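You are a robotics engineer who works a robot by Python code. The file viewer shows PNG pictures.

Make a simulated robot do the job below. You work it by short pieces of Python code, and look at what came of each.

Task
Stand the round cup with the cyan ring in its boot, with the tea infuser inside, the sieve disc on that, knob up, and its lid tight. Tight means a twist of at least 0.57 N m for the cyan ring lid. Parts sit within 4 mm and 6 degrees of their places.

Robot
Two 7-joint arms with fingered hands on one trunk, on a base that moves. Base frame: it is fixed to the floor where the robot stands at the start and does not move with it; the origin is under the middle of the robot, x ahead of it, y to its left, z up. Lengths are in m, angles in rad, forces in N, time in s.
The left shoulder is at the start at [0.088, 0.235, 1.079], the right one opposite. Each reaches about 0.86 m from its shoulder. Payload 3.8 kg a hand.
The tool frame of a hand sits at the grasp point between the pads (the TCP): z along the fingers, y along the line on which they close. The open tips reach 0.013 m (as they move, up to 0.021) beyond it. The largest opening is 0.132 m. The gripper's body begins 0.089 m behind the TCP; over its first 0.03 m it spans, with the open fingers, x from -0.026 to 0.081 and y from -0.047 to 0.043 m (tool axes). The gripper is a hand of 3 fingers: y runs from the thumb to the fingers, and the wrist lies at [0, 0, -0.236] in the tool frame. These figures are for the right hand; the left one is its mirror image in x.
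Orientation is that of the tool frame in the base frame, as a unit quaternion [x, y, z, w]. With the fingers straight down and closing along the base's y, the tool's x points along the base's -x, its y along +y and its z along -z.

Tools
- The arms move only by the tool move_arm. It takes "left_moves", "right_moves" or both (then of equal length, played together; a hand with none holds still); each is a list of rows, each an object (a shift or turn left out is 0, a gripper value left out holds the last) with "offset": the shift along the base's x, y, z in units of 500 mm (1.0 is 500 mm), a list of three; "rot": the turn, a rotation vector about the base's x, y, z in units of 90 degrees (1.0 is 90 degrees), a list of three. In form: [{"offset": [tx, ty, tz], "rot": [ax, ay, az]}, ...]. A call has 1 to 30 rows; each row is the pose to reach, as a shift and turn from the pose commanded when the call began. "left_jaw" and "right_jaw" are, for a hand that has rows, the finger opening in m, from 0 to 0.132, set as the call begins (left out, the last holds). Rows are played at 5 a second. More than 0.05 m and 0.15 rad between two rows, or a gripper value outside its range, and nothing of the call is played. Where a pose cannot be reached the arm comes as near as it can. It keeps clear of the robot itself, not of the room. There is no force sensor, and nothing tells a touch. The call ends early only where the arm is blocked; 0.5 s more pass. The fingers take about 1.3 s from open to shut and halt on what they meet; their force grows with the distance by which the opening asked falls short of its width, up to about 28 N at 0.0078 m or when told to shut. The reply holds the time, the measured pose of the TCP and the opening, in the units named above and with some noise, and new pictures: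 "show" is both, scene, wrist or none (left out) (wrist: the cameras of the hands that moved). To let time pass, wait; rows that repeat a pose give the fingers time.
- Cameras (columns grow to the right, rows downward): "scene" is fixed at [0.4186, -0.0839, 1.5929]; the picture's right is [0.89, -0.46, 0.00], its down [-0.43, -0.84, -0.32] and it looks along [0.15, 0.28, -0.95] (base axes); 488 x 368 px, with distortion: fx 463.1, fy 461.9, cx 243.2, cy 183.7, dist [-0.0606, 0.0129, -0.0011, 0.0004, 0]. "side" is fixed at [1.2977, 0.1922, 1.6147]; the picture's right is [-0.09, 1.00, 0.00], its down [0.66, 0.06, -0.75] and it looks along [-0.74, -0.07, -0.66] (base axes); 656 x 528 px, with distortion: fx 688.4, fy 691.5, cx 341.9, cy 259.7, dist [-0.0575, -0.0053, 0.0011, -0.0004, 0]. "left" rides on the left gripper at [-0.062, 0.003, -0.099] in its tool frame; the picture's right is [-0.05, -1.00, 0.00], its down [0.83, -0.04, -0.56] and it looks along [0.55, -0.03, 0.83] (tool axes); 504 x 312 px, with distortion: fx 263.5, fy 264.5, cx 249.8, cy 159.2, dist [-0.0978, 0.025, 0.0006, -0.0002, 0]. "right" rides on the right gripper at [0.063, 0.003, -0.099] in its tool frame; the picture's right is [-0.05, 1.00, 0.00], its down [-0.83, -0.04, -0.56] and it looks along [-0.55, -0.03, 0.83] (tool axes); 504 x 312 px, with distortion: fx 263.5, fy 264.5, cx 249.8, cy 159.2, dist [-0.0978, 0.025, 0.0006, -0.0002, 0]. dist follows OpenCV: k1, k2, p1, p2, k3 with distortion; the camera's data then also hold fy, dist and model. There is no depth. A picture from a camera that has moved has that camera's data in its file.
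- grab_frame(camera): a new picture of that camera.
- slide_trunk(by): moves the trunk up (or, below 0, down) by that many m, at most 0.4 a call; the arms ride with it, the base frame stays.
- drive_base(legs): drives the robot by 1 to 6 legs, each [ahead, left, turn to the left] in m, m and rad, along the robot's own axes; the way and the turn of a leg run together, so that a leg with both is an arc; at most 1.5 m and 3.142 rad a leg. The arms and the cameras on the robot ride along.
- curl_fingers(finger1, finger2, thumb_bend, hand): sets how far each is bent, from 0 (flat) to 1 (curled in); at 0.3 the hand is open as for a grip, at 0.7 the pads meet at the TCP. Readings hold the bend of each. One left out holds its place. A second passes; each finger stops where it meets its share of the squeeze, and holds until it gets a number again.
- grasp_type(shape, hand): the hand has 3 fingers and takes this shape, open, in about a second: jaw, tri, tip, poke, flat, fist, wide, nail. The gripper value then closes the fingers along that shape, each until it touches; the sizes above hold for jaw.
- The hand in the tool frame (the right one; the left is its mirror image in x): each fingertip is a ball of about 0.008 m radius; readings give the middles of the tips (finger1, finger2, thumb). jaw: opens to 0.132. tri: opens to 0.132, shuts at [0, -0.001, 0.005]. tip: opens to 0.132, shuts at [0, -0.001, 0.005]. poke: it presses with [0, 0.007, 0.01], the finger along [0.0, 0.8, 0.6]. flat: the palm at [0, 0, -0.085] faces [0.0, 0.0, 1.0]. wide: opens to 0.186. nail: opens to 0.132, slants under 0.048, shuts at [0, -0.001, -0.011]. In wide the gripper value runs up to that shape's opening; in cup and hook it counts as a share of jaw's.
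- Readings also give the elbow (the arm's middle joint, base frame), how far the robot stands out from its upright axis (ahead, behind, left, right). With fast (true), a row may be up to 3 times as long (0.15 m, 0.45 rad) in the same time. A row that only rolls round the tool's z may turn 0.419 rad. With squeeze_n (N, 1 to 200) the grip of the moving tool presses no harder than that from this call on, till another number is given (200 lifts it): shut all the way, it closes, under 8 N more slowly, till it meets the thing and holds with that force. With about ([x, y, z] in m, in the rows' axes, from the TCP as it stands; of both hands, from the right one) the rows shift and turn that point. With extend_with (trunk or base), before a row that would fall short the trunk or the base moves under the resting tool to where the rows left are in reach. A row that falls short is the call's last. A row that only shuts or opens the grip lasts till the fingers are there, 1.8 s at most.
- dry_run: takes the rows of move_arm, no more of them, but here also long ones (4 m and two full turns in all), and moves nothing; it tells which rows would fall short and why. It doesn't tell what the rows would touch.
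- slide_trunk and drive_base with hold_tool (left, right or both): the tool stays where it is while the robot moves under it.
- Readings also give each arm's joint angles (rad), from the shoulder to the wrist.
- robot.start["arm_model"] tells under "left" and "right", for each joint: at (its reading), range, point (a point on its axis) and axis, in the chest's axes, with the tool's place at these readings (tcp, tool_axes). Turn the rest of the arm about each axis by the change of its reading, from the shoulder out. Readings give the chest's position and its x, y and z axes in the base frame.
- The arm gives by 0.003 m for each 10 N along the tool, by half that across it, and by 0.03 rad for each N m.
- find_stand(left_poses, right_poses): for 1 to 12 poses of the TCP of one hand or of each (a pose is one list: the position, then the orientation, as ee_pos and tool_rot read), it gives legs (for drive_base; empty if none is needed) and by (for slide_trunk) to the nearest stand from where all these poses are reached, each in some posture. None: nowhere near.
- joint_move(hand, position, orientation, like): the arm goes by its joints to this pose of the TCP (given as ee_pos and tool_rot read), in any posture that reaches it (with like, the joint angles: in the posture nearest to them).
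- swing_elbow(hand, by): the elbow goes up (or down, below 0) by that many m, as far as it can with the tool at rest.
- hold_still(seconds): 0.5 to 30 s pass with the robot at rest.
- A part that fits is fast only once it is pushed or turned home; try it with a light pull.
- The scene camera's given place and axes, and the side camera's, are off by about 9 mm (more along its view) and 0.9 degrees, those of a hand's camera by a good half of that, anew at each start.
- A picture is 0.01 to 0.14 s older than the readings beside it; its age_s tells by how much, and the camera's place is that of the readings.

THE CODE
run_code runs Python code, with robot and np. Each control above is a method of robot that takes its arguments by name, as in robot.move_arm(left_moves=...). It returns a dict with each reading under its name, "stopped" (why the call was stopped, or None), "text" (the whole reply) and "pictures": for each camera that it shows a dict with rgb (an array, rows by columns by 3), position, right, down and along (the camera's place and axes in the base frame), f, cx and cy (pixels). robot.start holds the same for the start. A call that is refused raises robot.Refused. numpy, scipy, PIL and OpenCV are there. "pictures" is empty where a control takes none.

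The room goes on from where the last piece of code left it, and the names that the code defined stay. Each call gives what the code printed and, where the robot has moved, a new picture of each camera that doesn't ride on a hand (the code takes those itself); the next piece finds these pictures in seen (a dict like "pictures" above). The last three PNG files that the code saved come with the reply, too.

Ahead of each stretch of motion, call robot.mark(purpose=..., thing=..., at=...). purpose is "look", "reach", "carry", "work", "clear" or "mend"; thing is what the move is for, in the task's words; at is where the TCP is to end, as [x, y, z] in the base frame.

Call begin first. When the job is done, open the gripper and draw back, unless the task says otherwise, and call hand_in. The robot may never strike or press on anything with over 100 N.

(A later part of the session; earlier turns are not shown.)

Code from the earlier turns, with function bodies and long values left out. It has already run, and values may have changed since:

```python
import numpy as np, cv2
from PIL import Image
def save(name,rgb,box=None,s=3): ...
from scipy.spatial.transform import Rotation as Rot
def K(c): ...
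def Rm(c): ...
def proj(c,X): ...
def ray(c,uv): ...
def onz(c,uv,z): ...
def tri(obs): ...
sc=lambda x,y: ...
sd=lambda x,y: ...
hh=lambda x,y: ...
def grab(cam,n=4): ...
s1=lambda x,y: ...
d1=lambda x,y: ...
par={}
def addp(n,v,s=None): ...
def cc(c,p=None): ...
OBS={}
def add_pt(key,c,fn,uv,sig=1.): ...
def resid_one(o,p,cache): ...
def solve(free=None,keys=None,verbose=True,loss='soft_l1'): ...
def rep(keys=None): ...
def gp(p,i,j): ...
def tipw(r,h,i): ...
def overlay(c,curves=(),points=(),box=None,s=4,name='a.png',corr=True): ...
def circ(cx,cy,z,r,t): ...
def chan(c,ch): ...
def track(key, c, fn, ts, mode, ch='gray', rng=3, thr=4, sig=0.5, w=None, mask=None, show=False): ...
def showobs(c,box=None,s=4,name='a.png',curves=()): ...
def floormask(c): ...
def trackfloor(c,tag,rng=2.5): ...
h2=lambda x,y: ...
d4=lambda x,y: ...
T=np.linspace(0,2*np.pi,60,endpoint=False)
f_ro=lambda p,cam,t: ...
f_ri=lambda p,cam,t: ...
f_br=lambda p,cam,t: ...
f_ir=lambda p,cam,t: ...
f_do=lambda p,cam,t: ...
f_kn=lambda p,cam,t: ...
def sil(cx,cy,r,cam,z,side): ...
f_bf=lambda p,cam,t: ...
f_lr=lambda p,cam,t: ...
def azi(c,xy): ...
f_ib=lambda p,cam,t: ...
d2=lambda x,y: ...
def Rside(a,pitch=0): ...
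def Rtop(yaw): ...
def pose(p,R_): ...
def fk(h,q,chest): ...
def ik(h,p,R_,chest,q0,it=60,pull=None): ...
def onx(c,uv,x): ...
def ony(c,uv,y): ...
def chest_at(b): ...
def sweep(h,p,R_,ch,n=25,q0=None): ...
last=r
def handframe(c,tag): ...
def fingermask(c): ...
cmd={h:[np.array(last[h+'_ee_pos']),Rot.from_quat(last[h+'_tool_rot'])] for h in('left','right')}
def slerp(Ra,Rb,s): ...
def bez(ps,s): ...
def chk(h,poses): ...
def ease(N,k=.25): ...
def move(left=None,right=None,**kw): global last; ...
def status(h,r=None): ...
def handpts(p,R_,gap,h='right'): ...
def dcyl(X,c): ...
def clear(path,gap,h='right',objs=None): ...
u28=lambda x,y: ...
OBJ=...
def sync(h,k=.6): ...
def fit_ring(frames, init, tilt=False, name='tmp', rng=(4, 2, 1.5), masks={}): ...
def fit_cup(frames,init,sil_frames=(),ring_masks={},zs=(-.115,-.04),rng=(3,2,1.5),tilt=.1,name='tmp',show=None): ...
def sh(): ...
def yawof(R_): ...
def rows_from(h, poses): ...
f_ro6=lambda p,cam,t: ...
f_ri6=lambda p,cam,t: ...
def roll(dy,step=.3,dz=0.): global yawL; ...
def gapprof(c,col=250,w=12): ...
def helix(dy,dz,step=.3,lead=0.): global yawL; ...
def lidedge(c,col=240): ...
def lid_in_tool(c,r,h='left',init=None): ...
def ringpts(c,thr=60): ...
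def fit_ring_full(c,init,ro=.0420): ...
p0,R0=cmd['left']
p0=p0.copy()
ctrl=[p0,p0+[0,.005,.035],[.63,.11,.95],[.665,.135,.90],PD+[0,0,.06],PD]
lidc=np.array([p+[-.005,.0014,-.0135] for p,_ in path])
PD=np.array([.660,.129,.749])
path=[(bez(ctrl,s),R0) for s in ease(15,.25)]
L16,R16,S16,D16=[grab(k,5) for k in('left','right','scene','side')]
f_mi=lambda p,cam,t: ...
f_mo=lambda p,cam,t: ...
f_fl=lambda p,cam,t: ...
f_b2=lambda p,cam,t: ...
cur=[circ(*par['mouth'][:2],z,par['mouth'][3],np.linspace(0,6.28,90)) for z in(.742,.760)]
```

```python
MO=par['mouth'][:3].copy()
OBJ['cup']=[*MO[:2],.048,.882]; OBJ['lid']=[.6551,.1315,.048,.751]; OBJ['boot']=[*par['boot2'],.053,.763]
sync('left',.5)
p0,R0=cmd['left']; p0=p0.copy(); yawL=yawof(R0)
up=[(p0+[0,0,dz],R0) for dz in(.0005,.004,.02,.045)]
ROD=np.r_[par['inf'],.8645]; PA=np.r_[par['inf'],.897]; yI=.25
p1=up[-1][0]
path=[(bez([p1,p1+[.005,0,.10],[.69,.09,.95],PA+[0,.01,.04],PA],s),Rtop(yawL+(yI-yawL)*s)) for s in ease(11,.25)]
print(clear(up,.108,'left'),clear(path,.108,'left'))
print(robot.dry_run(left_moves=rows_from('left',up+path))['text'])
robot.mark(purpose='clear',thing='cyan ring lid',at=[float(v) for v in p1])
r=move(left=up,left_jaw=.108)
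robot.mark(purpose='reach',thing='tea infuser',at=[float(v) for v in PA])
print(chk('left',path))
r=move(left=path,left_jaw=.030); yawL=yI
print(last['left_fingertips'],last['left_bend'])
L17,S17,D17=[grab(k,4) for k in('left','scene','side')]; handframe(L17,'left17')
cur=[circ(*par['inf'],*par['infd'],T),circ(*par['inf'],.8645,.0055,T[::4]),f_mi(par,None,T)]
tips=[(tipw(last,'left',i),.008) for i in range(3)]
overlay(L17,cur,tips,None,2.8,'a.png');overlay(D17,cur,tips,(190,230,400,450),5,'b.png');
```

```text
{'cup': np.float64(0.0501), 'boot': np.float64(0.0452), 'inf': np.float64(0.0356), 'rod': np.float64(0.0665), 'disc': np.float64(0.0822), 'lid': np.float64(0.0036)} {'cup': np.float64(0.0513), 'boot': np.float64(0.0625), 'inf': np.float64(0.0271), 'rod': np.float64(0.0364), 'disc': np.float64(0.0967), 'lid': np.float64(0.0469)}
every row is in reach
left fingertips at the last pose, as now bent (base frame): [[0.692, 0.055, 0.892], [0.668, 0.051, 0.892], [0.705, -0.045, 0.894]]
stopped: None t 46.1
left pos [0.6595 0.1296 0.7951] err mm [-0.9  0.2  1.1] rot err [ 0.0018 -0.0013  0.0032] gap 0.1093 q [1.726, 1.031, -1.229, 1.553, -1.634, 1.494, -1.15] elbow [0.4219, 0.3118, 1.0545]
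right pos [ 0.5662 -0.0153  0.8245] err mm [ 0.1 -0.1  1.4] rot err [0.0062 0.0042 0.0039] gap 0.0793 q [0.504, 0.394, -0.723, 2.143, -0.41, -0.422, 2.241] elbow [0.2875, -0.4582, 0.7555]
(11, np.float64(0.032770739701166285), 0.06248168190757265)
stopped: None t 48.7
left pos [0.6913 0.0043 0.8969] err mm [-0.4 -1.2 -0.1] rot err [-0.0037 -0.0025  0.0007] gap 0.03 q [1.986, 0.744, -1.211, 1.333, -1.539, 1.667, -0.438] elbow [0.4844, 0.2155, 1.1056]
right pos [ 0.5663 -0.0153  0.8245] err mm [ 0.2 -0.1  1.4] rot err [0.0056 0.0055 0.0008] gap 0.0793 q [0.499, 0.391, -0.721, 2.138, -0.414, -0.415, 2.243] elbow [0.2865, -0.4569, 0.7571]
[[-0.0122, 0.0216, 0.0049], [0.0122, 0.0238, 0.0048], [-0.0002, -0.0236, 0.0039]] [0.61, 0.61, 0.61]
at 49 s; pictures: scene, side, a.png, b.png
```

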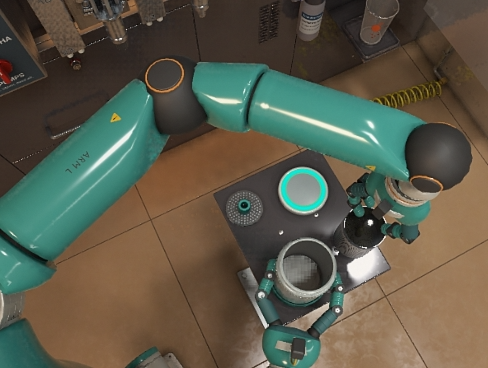

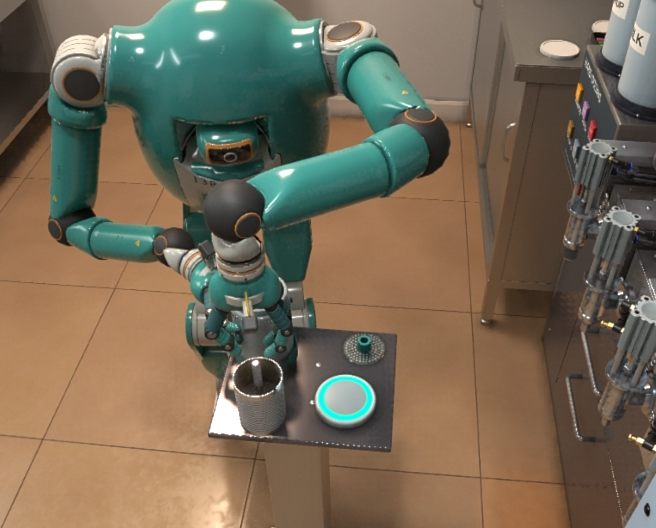

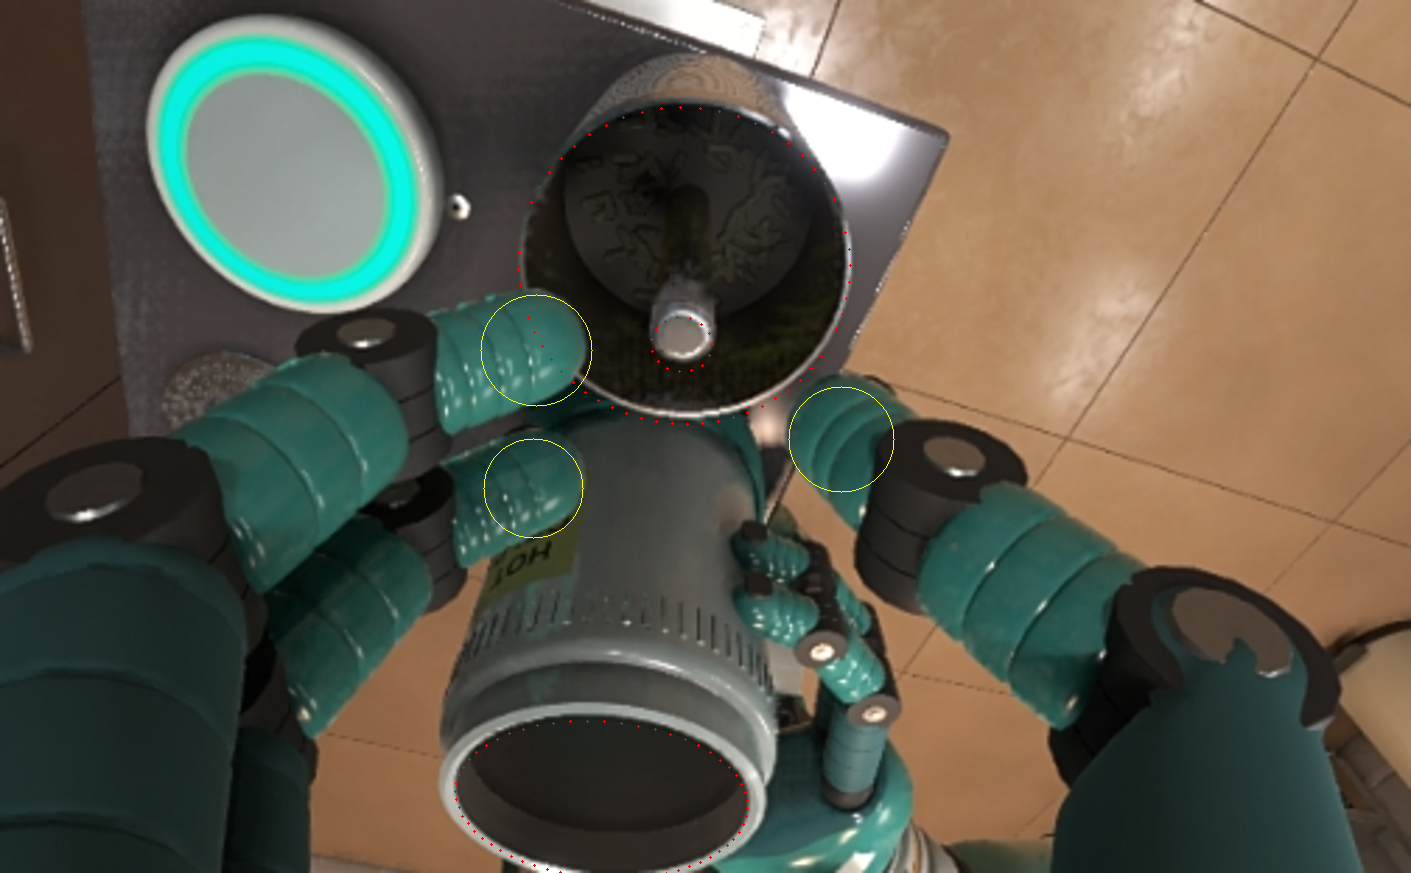

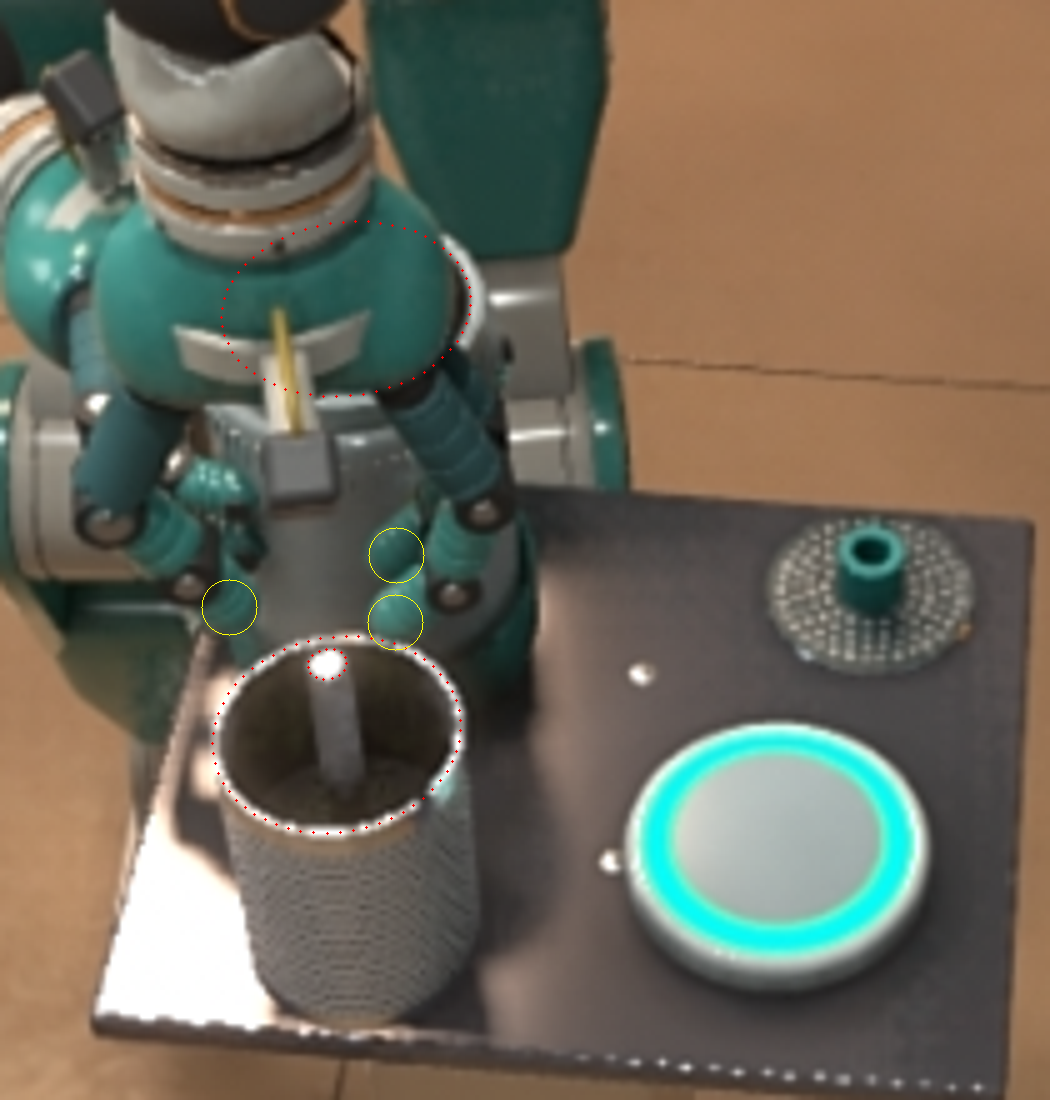

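```python
addp('lidT',[.6551,.1315,.751],.02)
f_roT=lambda p,cam,t:circ(*p['lidT'],p['ring'][1],t)
add_pt(('p','rod','left17'),L17,lambda p:np.r_[p['inf'],p['pt_rod'][2]],u28(682,334),.7)
add_pt(('p','screw2','left17'),L17,lambda p:p['pt_screw2'],u28(458,207),.7)
for it,rg in enumerate((4,2,1.5)):
    trackfloor(L17,'left17',2)
    track(('ir','left17'),L17,f_ir,T,'bright','gray',rng=rg,thr=12,mask=lambda u:not(u[0]<215 and u[1]>98))
    track(('mi','left17'),L17,f_mi,T,'up','gray',rng=rg,thr=10)
    for k,c in(('left17',L17),('S17',S17),('D17',D17)): track(('roT',k),c,f_roT,T,'up','red',rng=rg,thr=15)
    solve(verbose=False)
for k in('cam_left','n_left17','inf','infd','pt_rod','mouth','lidT','disc','discd'): print(k,np.round(par[k],4))
rep([k for k in OBS if 'left17' in k])
Rl=Rot.from_quat(last['left_tool_rot']); tcp=np.array(last['left_ee_pos'])
print('rod in tool',Rl.inv().apply(np.r_[par['inf'],par['pt_rod'][2]]-tcp))
def ontoolx(c,uv,x):
    cam=cc(c); o=Rl.inv().apply(cam['position']-tcp); d=Rl.inv().apply(ray(cam,uv)); return o+d*(x-o[0])/d[0]
d5=lambda x,y:(190+x/5-.5,230+y/5-.5)
for n,uv,x in(('t k2',d5(187,587),-.009),('t k1',d5(108,522),-.009),('f k2',d5(452,595),-.021),('f k1',d5(484,512),-.021)): print(n,np.round(ontoolx(D17,uv,x),4))
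for n,uv,x in(('t k2',u28(955,456),-.0095),('t k1',u28(1228,625),-.0105),('f k2',u28(367,333),-.0215),('f k1',u28(95,492),-.0225)): print('L',n,np.round(ontoolx(L17,uv,x),4))
tips=[(tipw(last,'left',i),.008) for i in range(3)]
im=overlay(L17,[circ(*par['inf'],par['pt_rod'][2]-.001,r_,T) for r_ in(.005,.006)],tips,(170,80,330,200),8,'a.png')
```

```text
cam_left [-0.0006 -0.0005 -0.0045  0.0026 -0.0023  0.0128]
n_left17 [ 0.0007 -0.0023 -0.0008  0.0001  0.001   0.0002]
inf [0.692  0.0061]
infd [0.8334 0.0356]
pt_rod [0.6915 0.0058 0.8641]
mouth [ 0.5657 -0.0105  0.8807  0.0383  0.0428]
lidT [0.6546 0.1305 0.7486]
disc [0.5397 0.1517]
discd [0.7358 0.0354 0.756  0.0082]
('p', 'rod', 'left17') 2 mean 0.12 rms 0.22
('p', 'screw2', 'left17') 2 mean 0.48 rms 0.73
('fx', 'left17', -2) 9 mean -0.08 rms 0.13
('fx', 'left17', -1) 7 mean 0.10 rms 0.15
('fx', 'left17', 0) 45 mean 0.01 rms 0.09
('fx', 'left17', 1) 12 mean -0.01 rms 0.09
('fy', 'left17', -2) 19 mean -0.12 rms 0.16
('fy', 'left17', -1) 33 mean 0.05 rms 0.11
('ir', 'left17') 36 mean 0.15 rms 0.27
('mi', 'left17') 49 mean -0.05 rms 0.10
('roT', 'left17') 60 mean -0.11 rms 0.16
rod in tool [-0.00106945  0.00167052  0.03279267]
t k2 [-0.009  -0.0331 -0.0154]
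t k1 [-0.009  -0.0507 -0.0445]
f k2 [-0.021   0.0379 -0.0131]
f k1 [-0.021   0.0484 -0.0446]
L t k2 [-0.0095 -0.0328 -0.0152]
L t k1 [-0.0105 -0.0515 -0.0433]
L f k2 [-0.0215  0.0371 -0.0141]
L f k1 [-0.0225  0.0468 -0.046 ]
at 49 s; pictures: a.png
```

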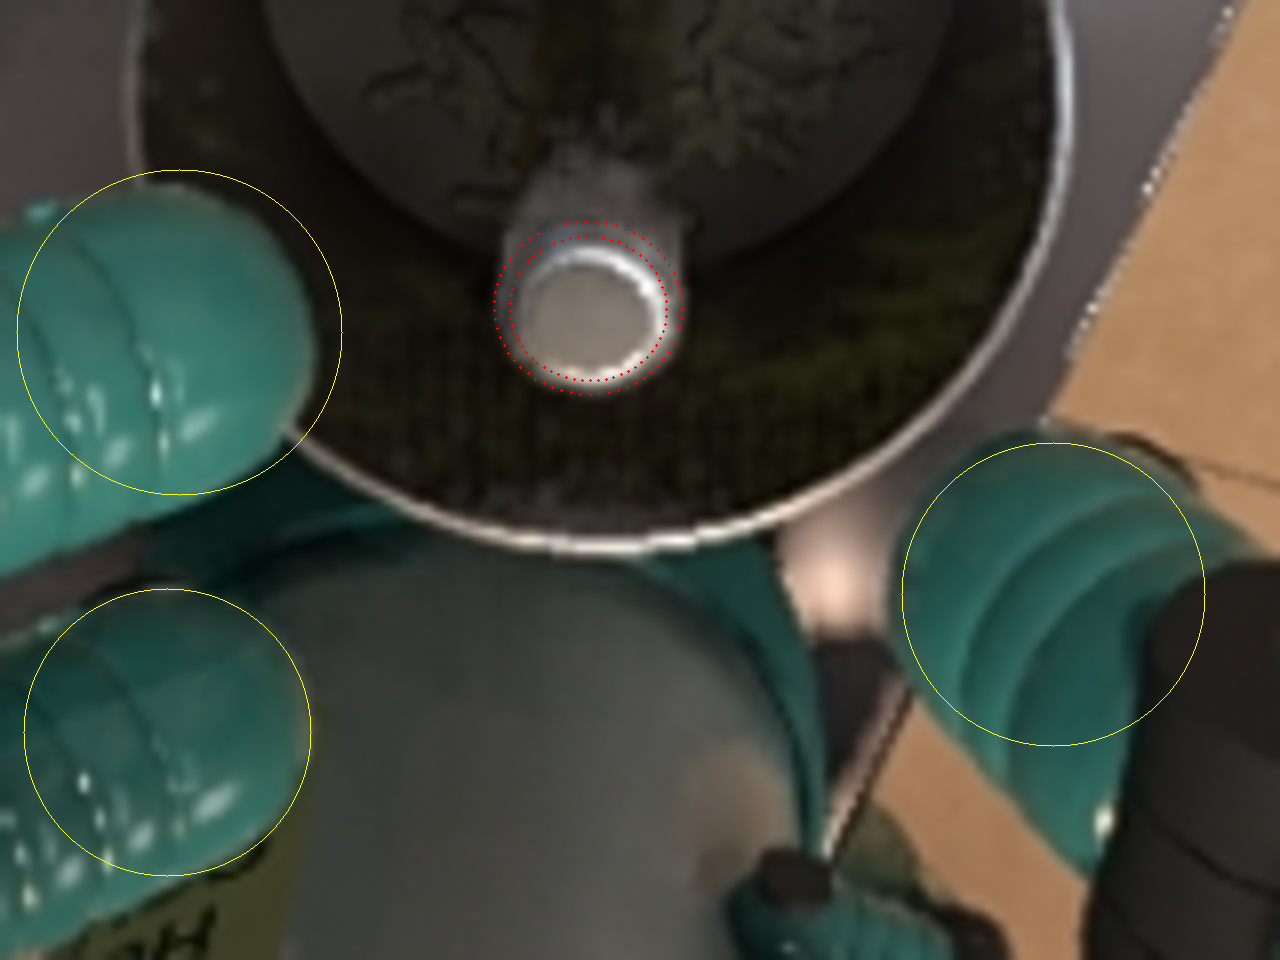

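```python
def in_tool(c,X,r,h='left'):
    # a world point (in the fitted frame) -> tool frame, through the camera, so that the reading's noise drops out
    cam=cc(c); Y=Rm(cam)@(np.array(X)-cam['position'])
    c0=dict(c); c0.pop('pk',None); cam0=cc(c0); X0=cam0['position']+Rm(cam0).T@Y
    return Rot.from_quat(r[h+'_tool_rot']).inv().apply(X0-np.array(r[h+'_ee_pos']))
t_=in_tool(L17,np.r_[par['inf'],par['pt_rod'][2]],last); print(t_)
p0,R0=cmd['left']; p0=p0.copy()
want=np.array([0,.0028,-.004])
PG=p0+R0.apply(t_-want); print(PG)
path=[(p0+(PG-p0)*np.array([min(1,2*s),min(1,2*s),s]),R0) for s in ease(4,.3)]
robot.mark(purpose='reach',thing='tea infuser',at=[float(v) for v in PG])
r=move(left=path,left_jaw=.022)
L18=grab('left',3)
tips=[(tipw(last,'left',i),.008) for i in range(3)]; print(last['left_fingertips'])
Rl=Rot.from_quat(last['left_tool_rot']); tcp=np.array(last['left_ee_pos'])
overlay(L18,[circ(*par['inf'],*par['infd'],T),Rl.apply(circ(*want,.006,T))+tcp],tips,(130,60,370,260),5,'a.png');
```

```text
[-0.00188389  0.00152246  0.03315329]
[0.69383798 0.00474175 0.85984671]
stopped: None t 50.0
left pos [0.6928 0.0049 0.8615] err mm [-1.   0.2  1.7] rot err [-0.0037 -0.0025  0.0007] gap 0.0213 q [1.932, 0.728, -1.234, 1.335, -1.578, 1.611, -0.443] elbow [0.4781, 0.2147, 1.0833]
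right pos [ 0.5663 -0.0154  0.8245] err mm [ 0.2 -0.2  1.4] rot err [ 0.0056  0.0055 -0.0018] gap 0.0793 q [0.499, 0.391, -0.721, 2.138, -0.414, -0.415, 2.243] elbow [0.2865, -0.4569, 0.7571]
[[-0.0124, 0.0195, 0.005], [0.0117, 0.018, 0.0061], [0.0001, -0.0191, 0.0035]]
at 50 s; pictures: scene, side, a.png
```

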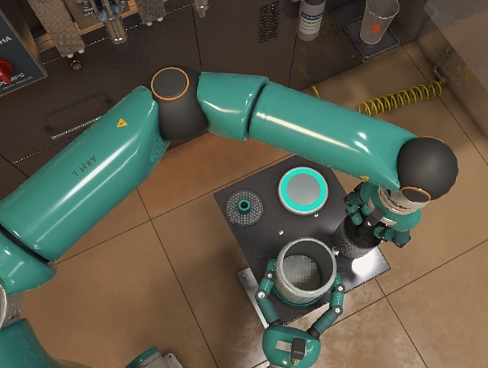

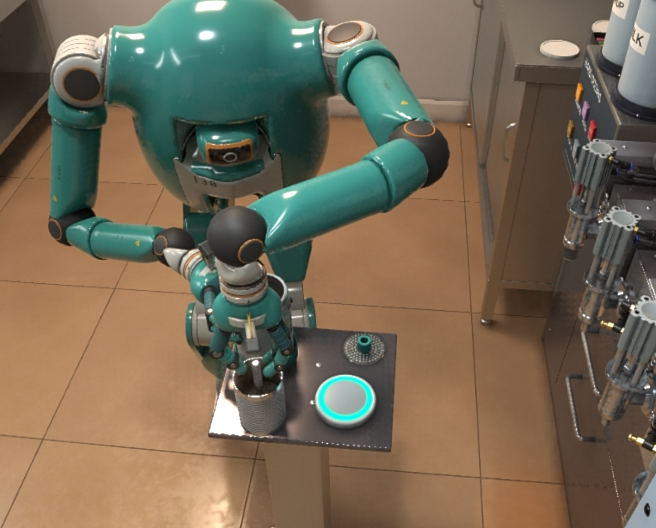

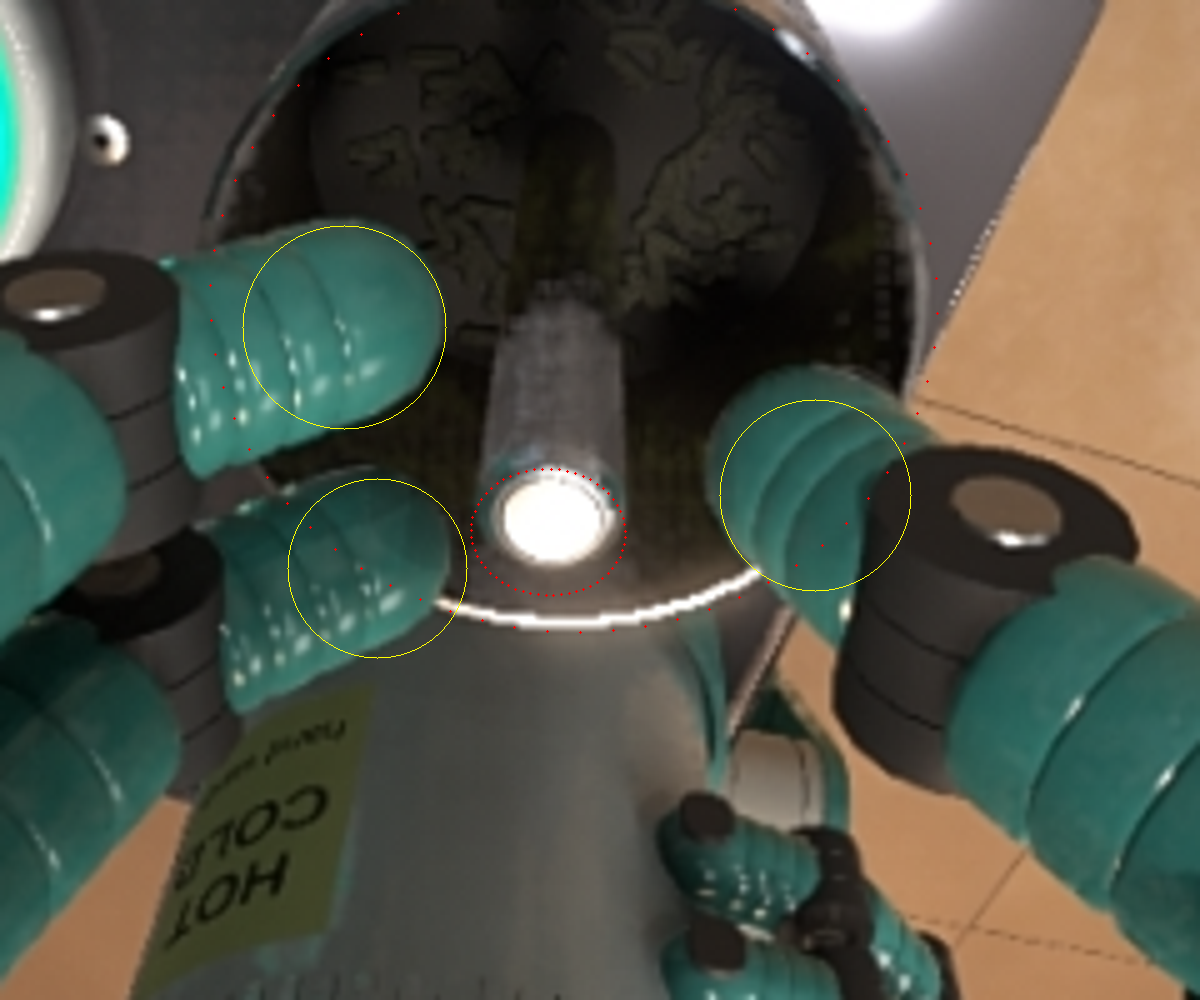

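```python
r=move(left=[(PG,R0)],left_jaw=.0015,squeeze_n=12)
print(last['left_fingertips'],last['left_bend'])
L19=grab('left',3); r19=last
tips=[(tipw(last,'left',i),.008) for i in range(3)]
Rl=Rot.from_quat(last['left_tool_rot']); tcp=np.array(last['left_ee_pos'])
overlay(L19,[circ(*par['inf'],*par['infd'],T),Rl.apply(circ(*want,.006,T))+tcp],tips,(130,30,370,230),5,'a.png');
```

```text
stopped: None t 51.3
left pos [0.6945 0.0042 0.8604] err mm [ 0.7 -0.5  0.6] rot err [-0.0037 -0.0025  0.0007] gap 0.0004 q [1.93, 0.726, -1.234, 1.332, -1.58, 1.609, -0.443] elbow [0.4827, 0.2171, 1.0869]
right pos [ 0.5663 -0.0154  0.8245] err mm [ 0.2 -0.2  1.4] rot err [ 0.0069  0.0061 -0.0005] gap 0.0793 q [0.499, 0.391, -0.721, 2.138, -0.414, -0.415, 2.243] elbow [0.286, -0.4559, 0.7551]
[[-0.0123, 0.0062, 0.0056], [0.0123, 0.0072, 0.0046], [-0.0002, -0.0107, 0.0042]] [0.7, 0.7, 0.69]
at 51 s; pictures: scene, side, a.png
```

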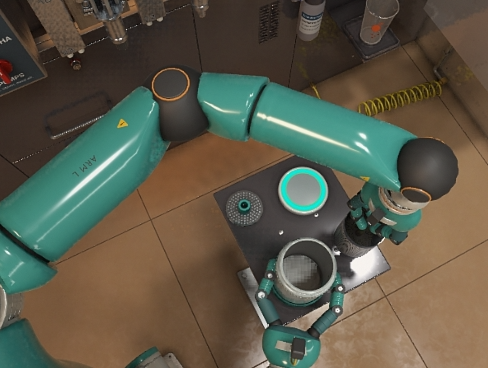

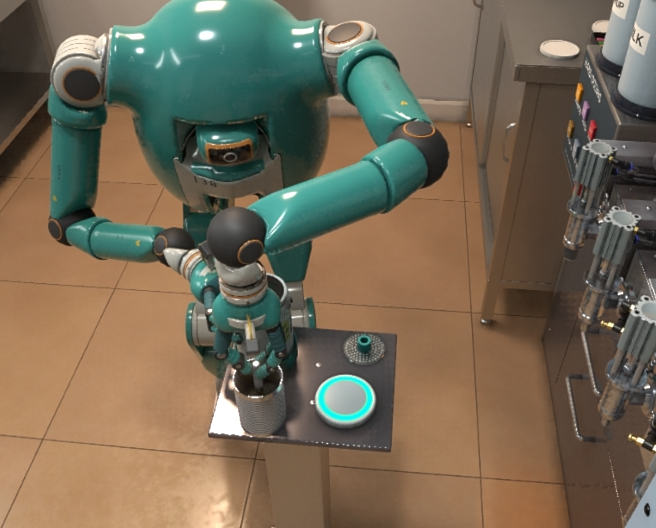

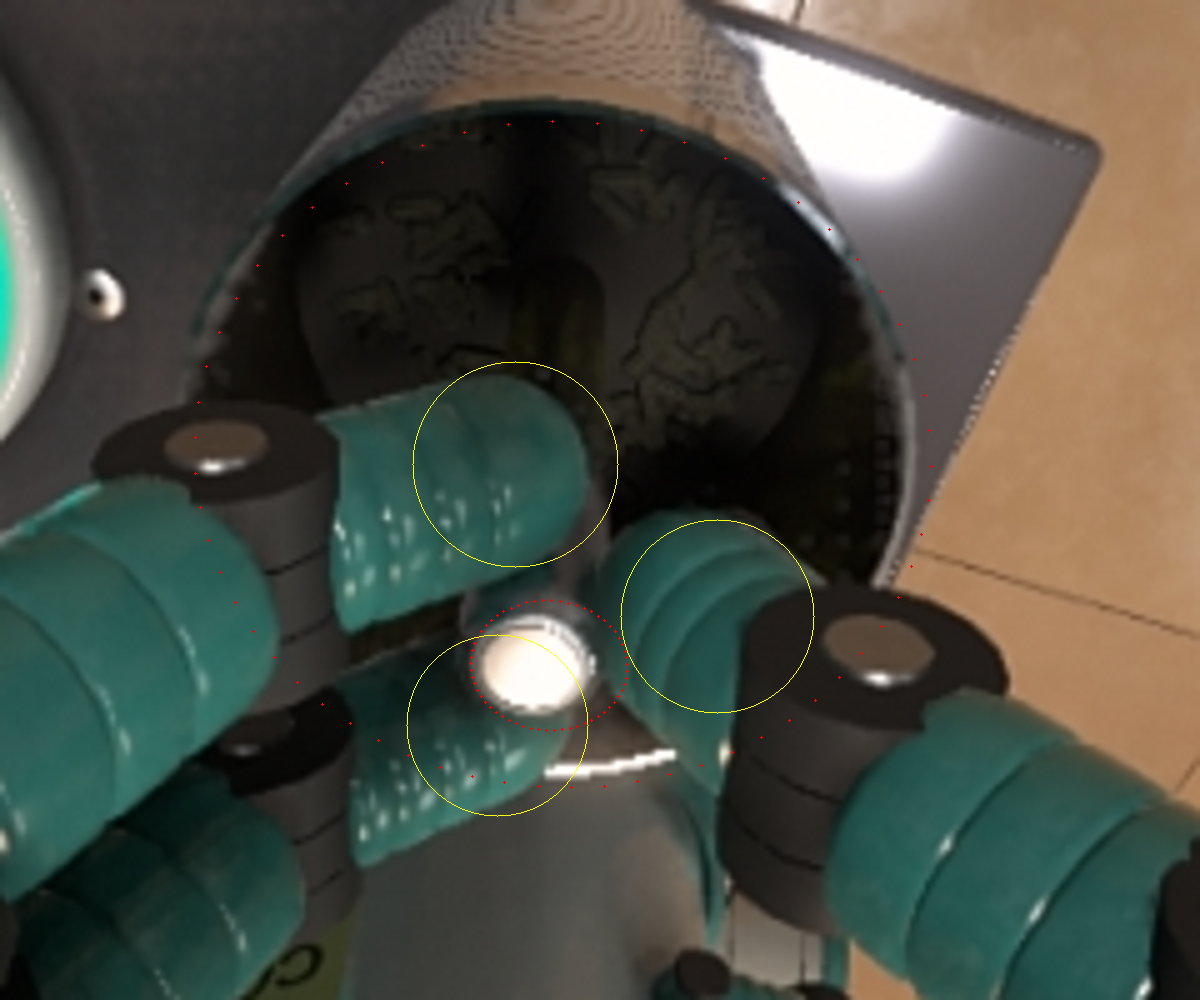

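```python
r=move(left=[(PG,R0)],left_jaw=0.0,squeeze_n=8)
print(last['left_fingertips'],last['left_bend'])
L20=grab('left',3); r20=last
a=overlay(L19,(),(),(190,90,310,200),6,None);b=overlay(L20,(),(),(190,90,310,200),6,None)
Image.fromarray(np.hstack([a,b])).save('a.png')
D20=grab('side',4); overlay(D20,[circ(*par['inf'],*par['infd'],T)],(),(205,320,315,440),8,'b.png');
```

```text
stopped: None t 51.7
left pos [0.6945 0.0042 0.8603] err mm [ 0.7 -0.5  0.5] rot err [-0.0037 -0.0025  0.0007] gap 0.0 q [1.93, 0.726, -1.234, 1.332, -1.58, 1.609, -0.443] elbow [0.4827, 0.2171, 1.0869]
right pos [ 0.5663 -0.0154  0.8245] err mm [ 0.2 -0.2  1.4] rot err [ 0.0069  0.0061 -0.0005] gap 0.0793 q [0.499, 0.391, -0.721, 2.138, -0.414, -0.415, 2.243] elbow [0.286, -0.4559, 0.7551]
[[-0.0123, 0.0062, 0.0056], [0.0119, 0.0054, 0.0052], [0.0, -0.0084, 0.0042]] [0.7, 0.71, 0.71]
at 52 s; pictures: scene, side, a.png, b.png
```

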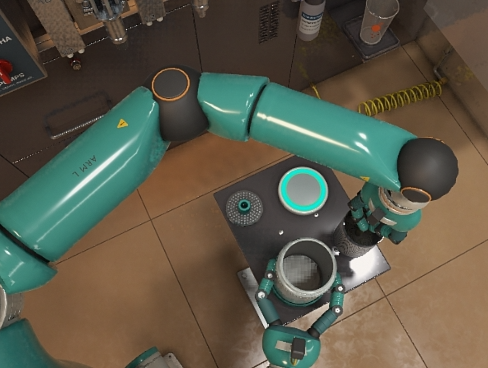

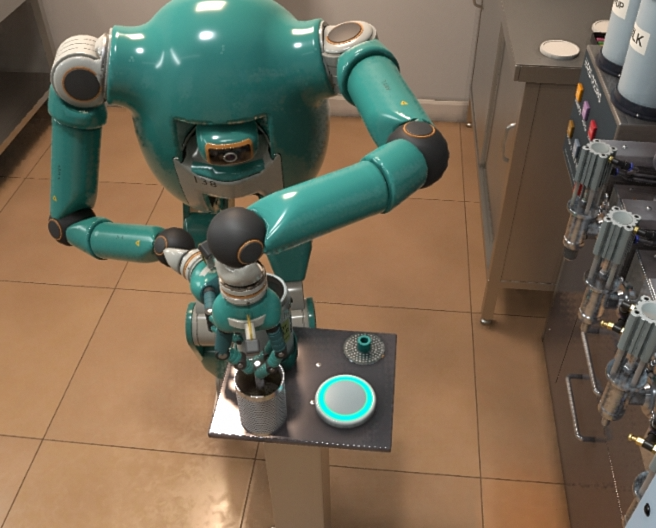

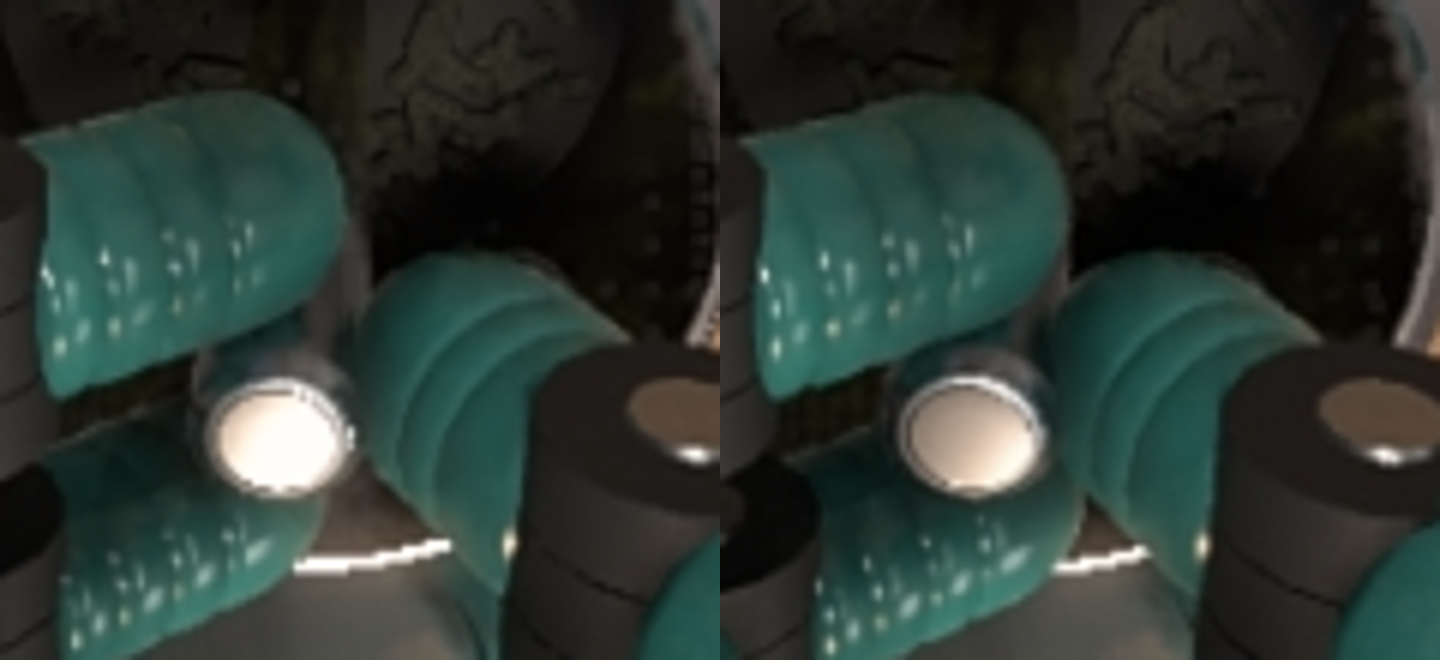

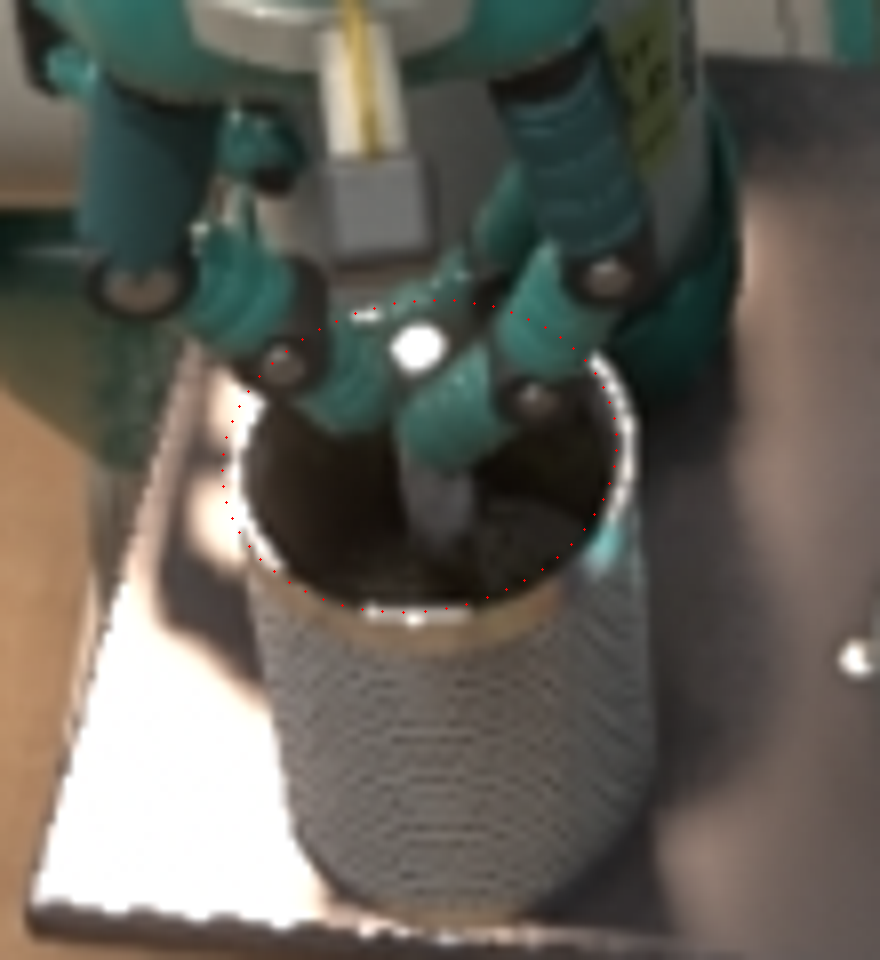

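```python
def rodtop(c,box=(222,148,258,178)):
    g=c['img'].mean(2); return g[box[1]:box[3],box[0]:box[2]]
robot.mark(purpose='work',thing='tea infuser',at=[float(v) for v in PG-[0,0,.003]])
r=move(left=[(PG-[0,0,.003],R0)])
print(last['left_fingertips'],last['left_bend'])
L21=grab('left',3); r21=last
a=overlay(L20,(),(),(170,20,330,200),4.5,None);b=overlay(L21,(),(),(170,20,330,200),4.5,None)
Image.fromarray(np.hstack([a,b])).save('a.png')
def shift(c1,c2,box):
    A=c1['img'].mean(2)[box[1]:box[3],box[0]:box[2]].astype(np.float32);B=c2['img'].mean(2).astype(np.float32)
    m=8; res=cv2.matchTemplate(B[box[1]-m:box[3]+m,box[0]-m:box[2]+m],A,cv2.TM_CCOEFF_NORMED); j,i=np.unravel_index(res.argmax(),res.shape)
    f=lambda a,b,c:.5*(a-c)/(a-2*b+c)
    if 0<i<2*m and 0<j<2*m: return round(i-m+f(*res[j,i-1:i+2]),2),round(j-m+f(*res[j-1:j+2,i]),2),round(float(res.max()),2)
    return i-m,j-m,res.max()
print('rod',shift(L20,L21,(218,148,246,176)),'near rim',shift(L20,L21,(200,42,290,66)),'table corner',shift(L20,L21,(330,45,365,80)),'screw',shift(L20,L21,(140,78,162,100)))
```

```text
stopped: None t 52.1
left pos [0.6948 0.0044 0.8599] err mm [ 1.  -0.3  3.1] rot err [-0.0055 -0.0047  0.0007] gap 0.0 q [1.929, 0.726, -1.234, 1.332, -1.58, 1.607, -0.445] elbow [0.4827, 0.2171, 1.0869]
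right pos [ 0.5663 -0.0154  0.8245] err mm [ 0.2 -0.2  1.4] rot err [0.0056 0.0055 0.0008] gap 0.0793 q [0.499, 0.391, -0.721, 2.138, -0.414, -0.415, 2.243] elbow [0.286, -0.4559, 0.7551]
[[-0.0125, 0.0084, 0.005], [0.012, 0.0054, 0.0035], [0.0, -0.0084, 0.0042]] [0.7, 0.71, 0.71]
rod (np.float64(0.0), np.float64(0.67), 0.98) near rim (np.float64(-0.13), np.float64(0.29), 0.99) table corner (np.float64(-0.04), np.float64(0.48), 0.98) screw (np.float64(0.04), np.float64(0.74), 0.99)
at 52 s; pictures: scene, side, a.png
```

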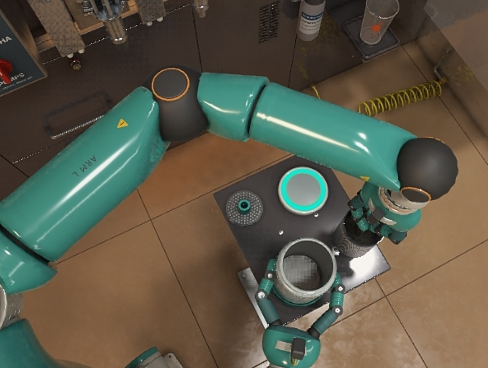

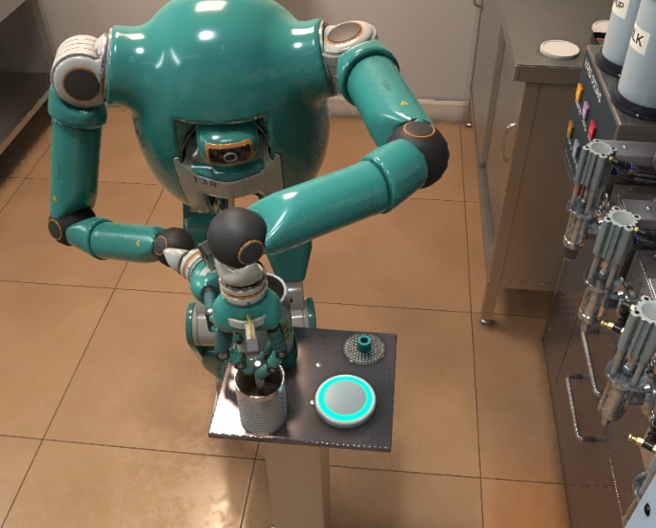

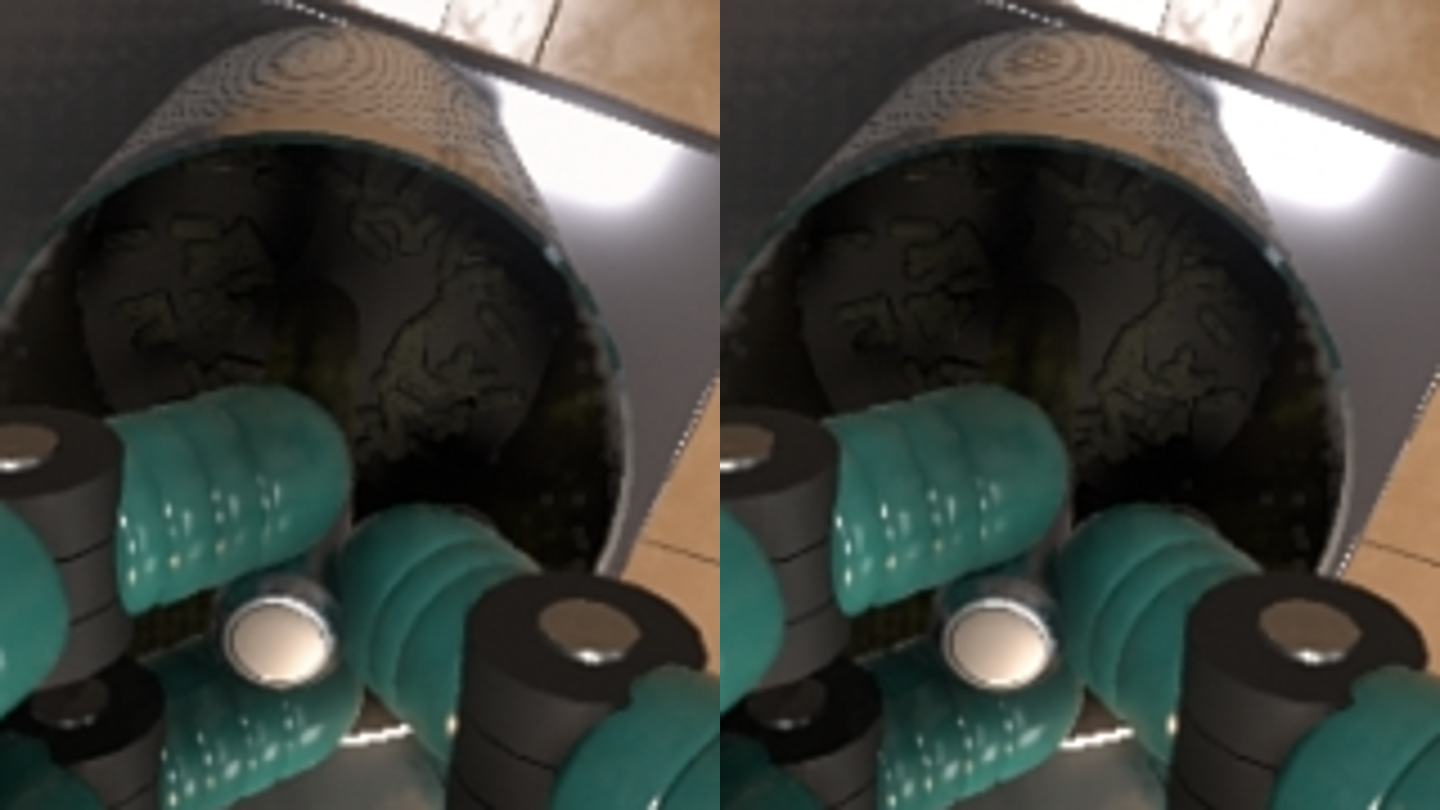

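```python
p0,R0=cmd['left']; p0=p0.copy()
off=R0.apply([-.0008,.0055,0]); MO=par['mouth'][:3].copy()
PE=np.r_[MO[:2]-off[:2],1.0165]
ctrl=[p0,p0+[0,0,.06],p0+[0,0,.16],p0+[0,0,.2],np.r_[PE[:2]+[.04,.005],1.035],PE+[0,0,.012],PE]
ss=ease(22,.3); path=[(bez(ctrl,s),R0) for s in ss]
b=np.array([p+off-[0,0,.1255] for p,_ in path])
print(chk('left',path)); print(np.round(np.c_[np.hypot(*(b[:,:2]-MO[:2]).T)-.084,b[:,2]],3).T)
print(robot.dry_run(left_moves=rows_from('left',path))['text'])
```

```text
(22, np.float64(0.022235349435101755), 0.0)
[[ 0.045  0.045  0.045  0.045  0.044  0.043  0.04   0.035  0.029  0.021  0.01  -0.002 -0.015 -0.029 -0.043 -0.056 -0.067 -0.075 -0.08  -0.083 -0.084 -0.084]
 [ 0.738  0.748  0.762  0.78   0.802  0.824  0.845  0.862  0.877  0.889  0.897  0.903  0.906  0.907  0.907  0.905  0.902  0.899  0.896  0.894  0.892  0.891]]
every row is in reach
left fingertips at the last pose, as now bent (base frame): [[0.576, -0.005, 1.012], [0.553, -0.014, 1.013], [0.568, -0.023, 1.013]]
at 52 s; pictures: scene, side
```

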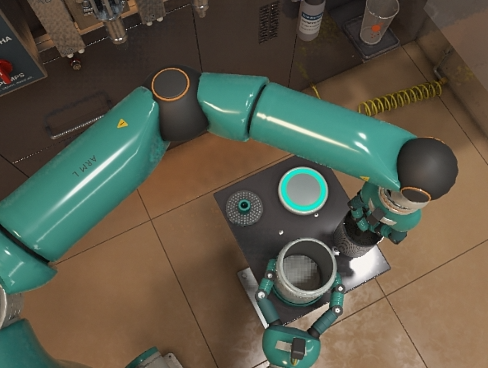

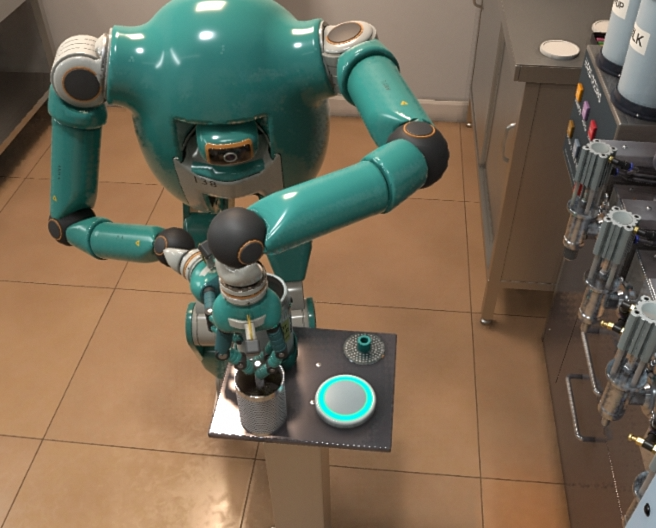

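```python
robot.mark(purpose='carry',thing='tea infuser',at=[float(v) for v in PE])
r=move(left=path[:3])
L22=grab('left',2); sft=shift(L21,L22,(218,148,246,176)); print('rod',sft,'rim',shift(L21,L22,(200,42,290,66)))
if abs(sft[0])<2.5 and abs(sft[1])<2.5 and sft[2]>.6:
    r=move(left=path[3:])
print(last['left_fingertips'])
L23,S23,D23,R23=[grab(k,4) for k in('left','scene','side','right')]; r23=last
print('rod',shift(L21,L23,(218,148,246,176)))
cur=[f_mi(par,None,T)]
overlay(S23,cur,(),(240,200,400,340),6,'a.png');overlay(D23,cur,(),(190,170,330,340),6,'b.png')
Image.fromarray(np.vstack([overlay(L23,cur,s=2,name=None),overlay(R23,s=2,name=None)])).save('c.png')
```

```text
stopped: None t 53.2
left pos [0.6948 0.0065 0.8873] err mm [ 1.   1.8 -0.5] rot err [-0.0037 -0.0025  0.0007] gap 0.0 q [1.97, 0.737, -1.215, 1.325, -1.552, 1.653, -0.447] elbow [0.4808, 0.2156, 1.0991]
right pos [ 0.5661 -0.0152  0.8245] err mm [ 0.  -0.   1.4] rot err [0.0063 0.0074 0.0027] gap 0.0793 q [0.499, 0.391, -0.721, 2.136, -0.414, -0.414, 2.243] elbow [0.2857, -0.4574, 0.7564]
rod (np.float64(-0.54), np.float64(-0.99), 0.88) rim (np.float64(0.96), np.float64(1.06), 0.97)
stopped: None t 57.3
left pos [ 0.5678 -0.0154  1.0168] err mm [1.5 0.6 0.3] rot err [-0.0022  0.0017  0.0007] gap 0.0 q [2.278, 0.951, -1.241, 1.772, -1.19, 1.728, -0.094] elbow [0.4429, 0.2493, 1.1951]
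right pos [ 0.5654 -0.0147  0.8254] err mm [-0.7  0.5  2.3] rot err [0.0056 0.0055 0.0008] gap 0.0793 q [0.51, 0.394, -0.721, 2.15, -0.407, -0.429, 2.236] elbow [0.2887, -0.4604, 0.7542]
[[-0.0125, 0.0084, 0.005], [0.0119, 0.0035, 0.0041], [-0.0003, -0.0069, 0.0033]]
rod (np.float64(-2.62), np.float64(-1.68), 0.83)
at 57 s; pictures: scene, side, a.png, b.png, c.png
```

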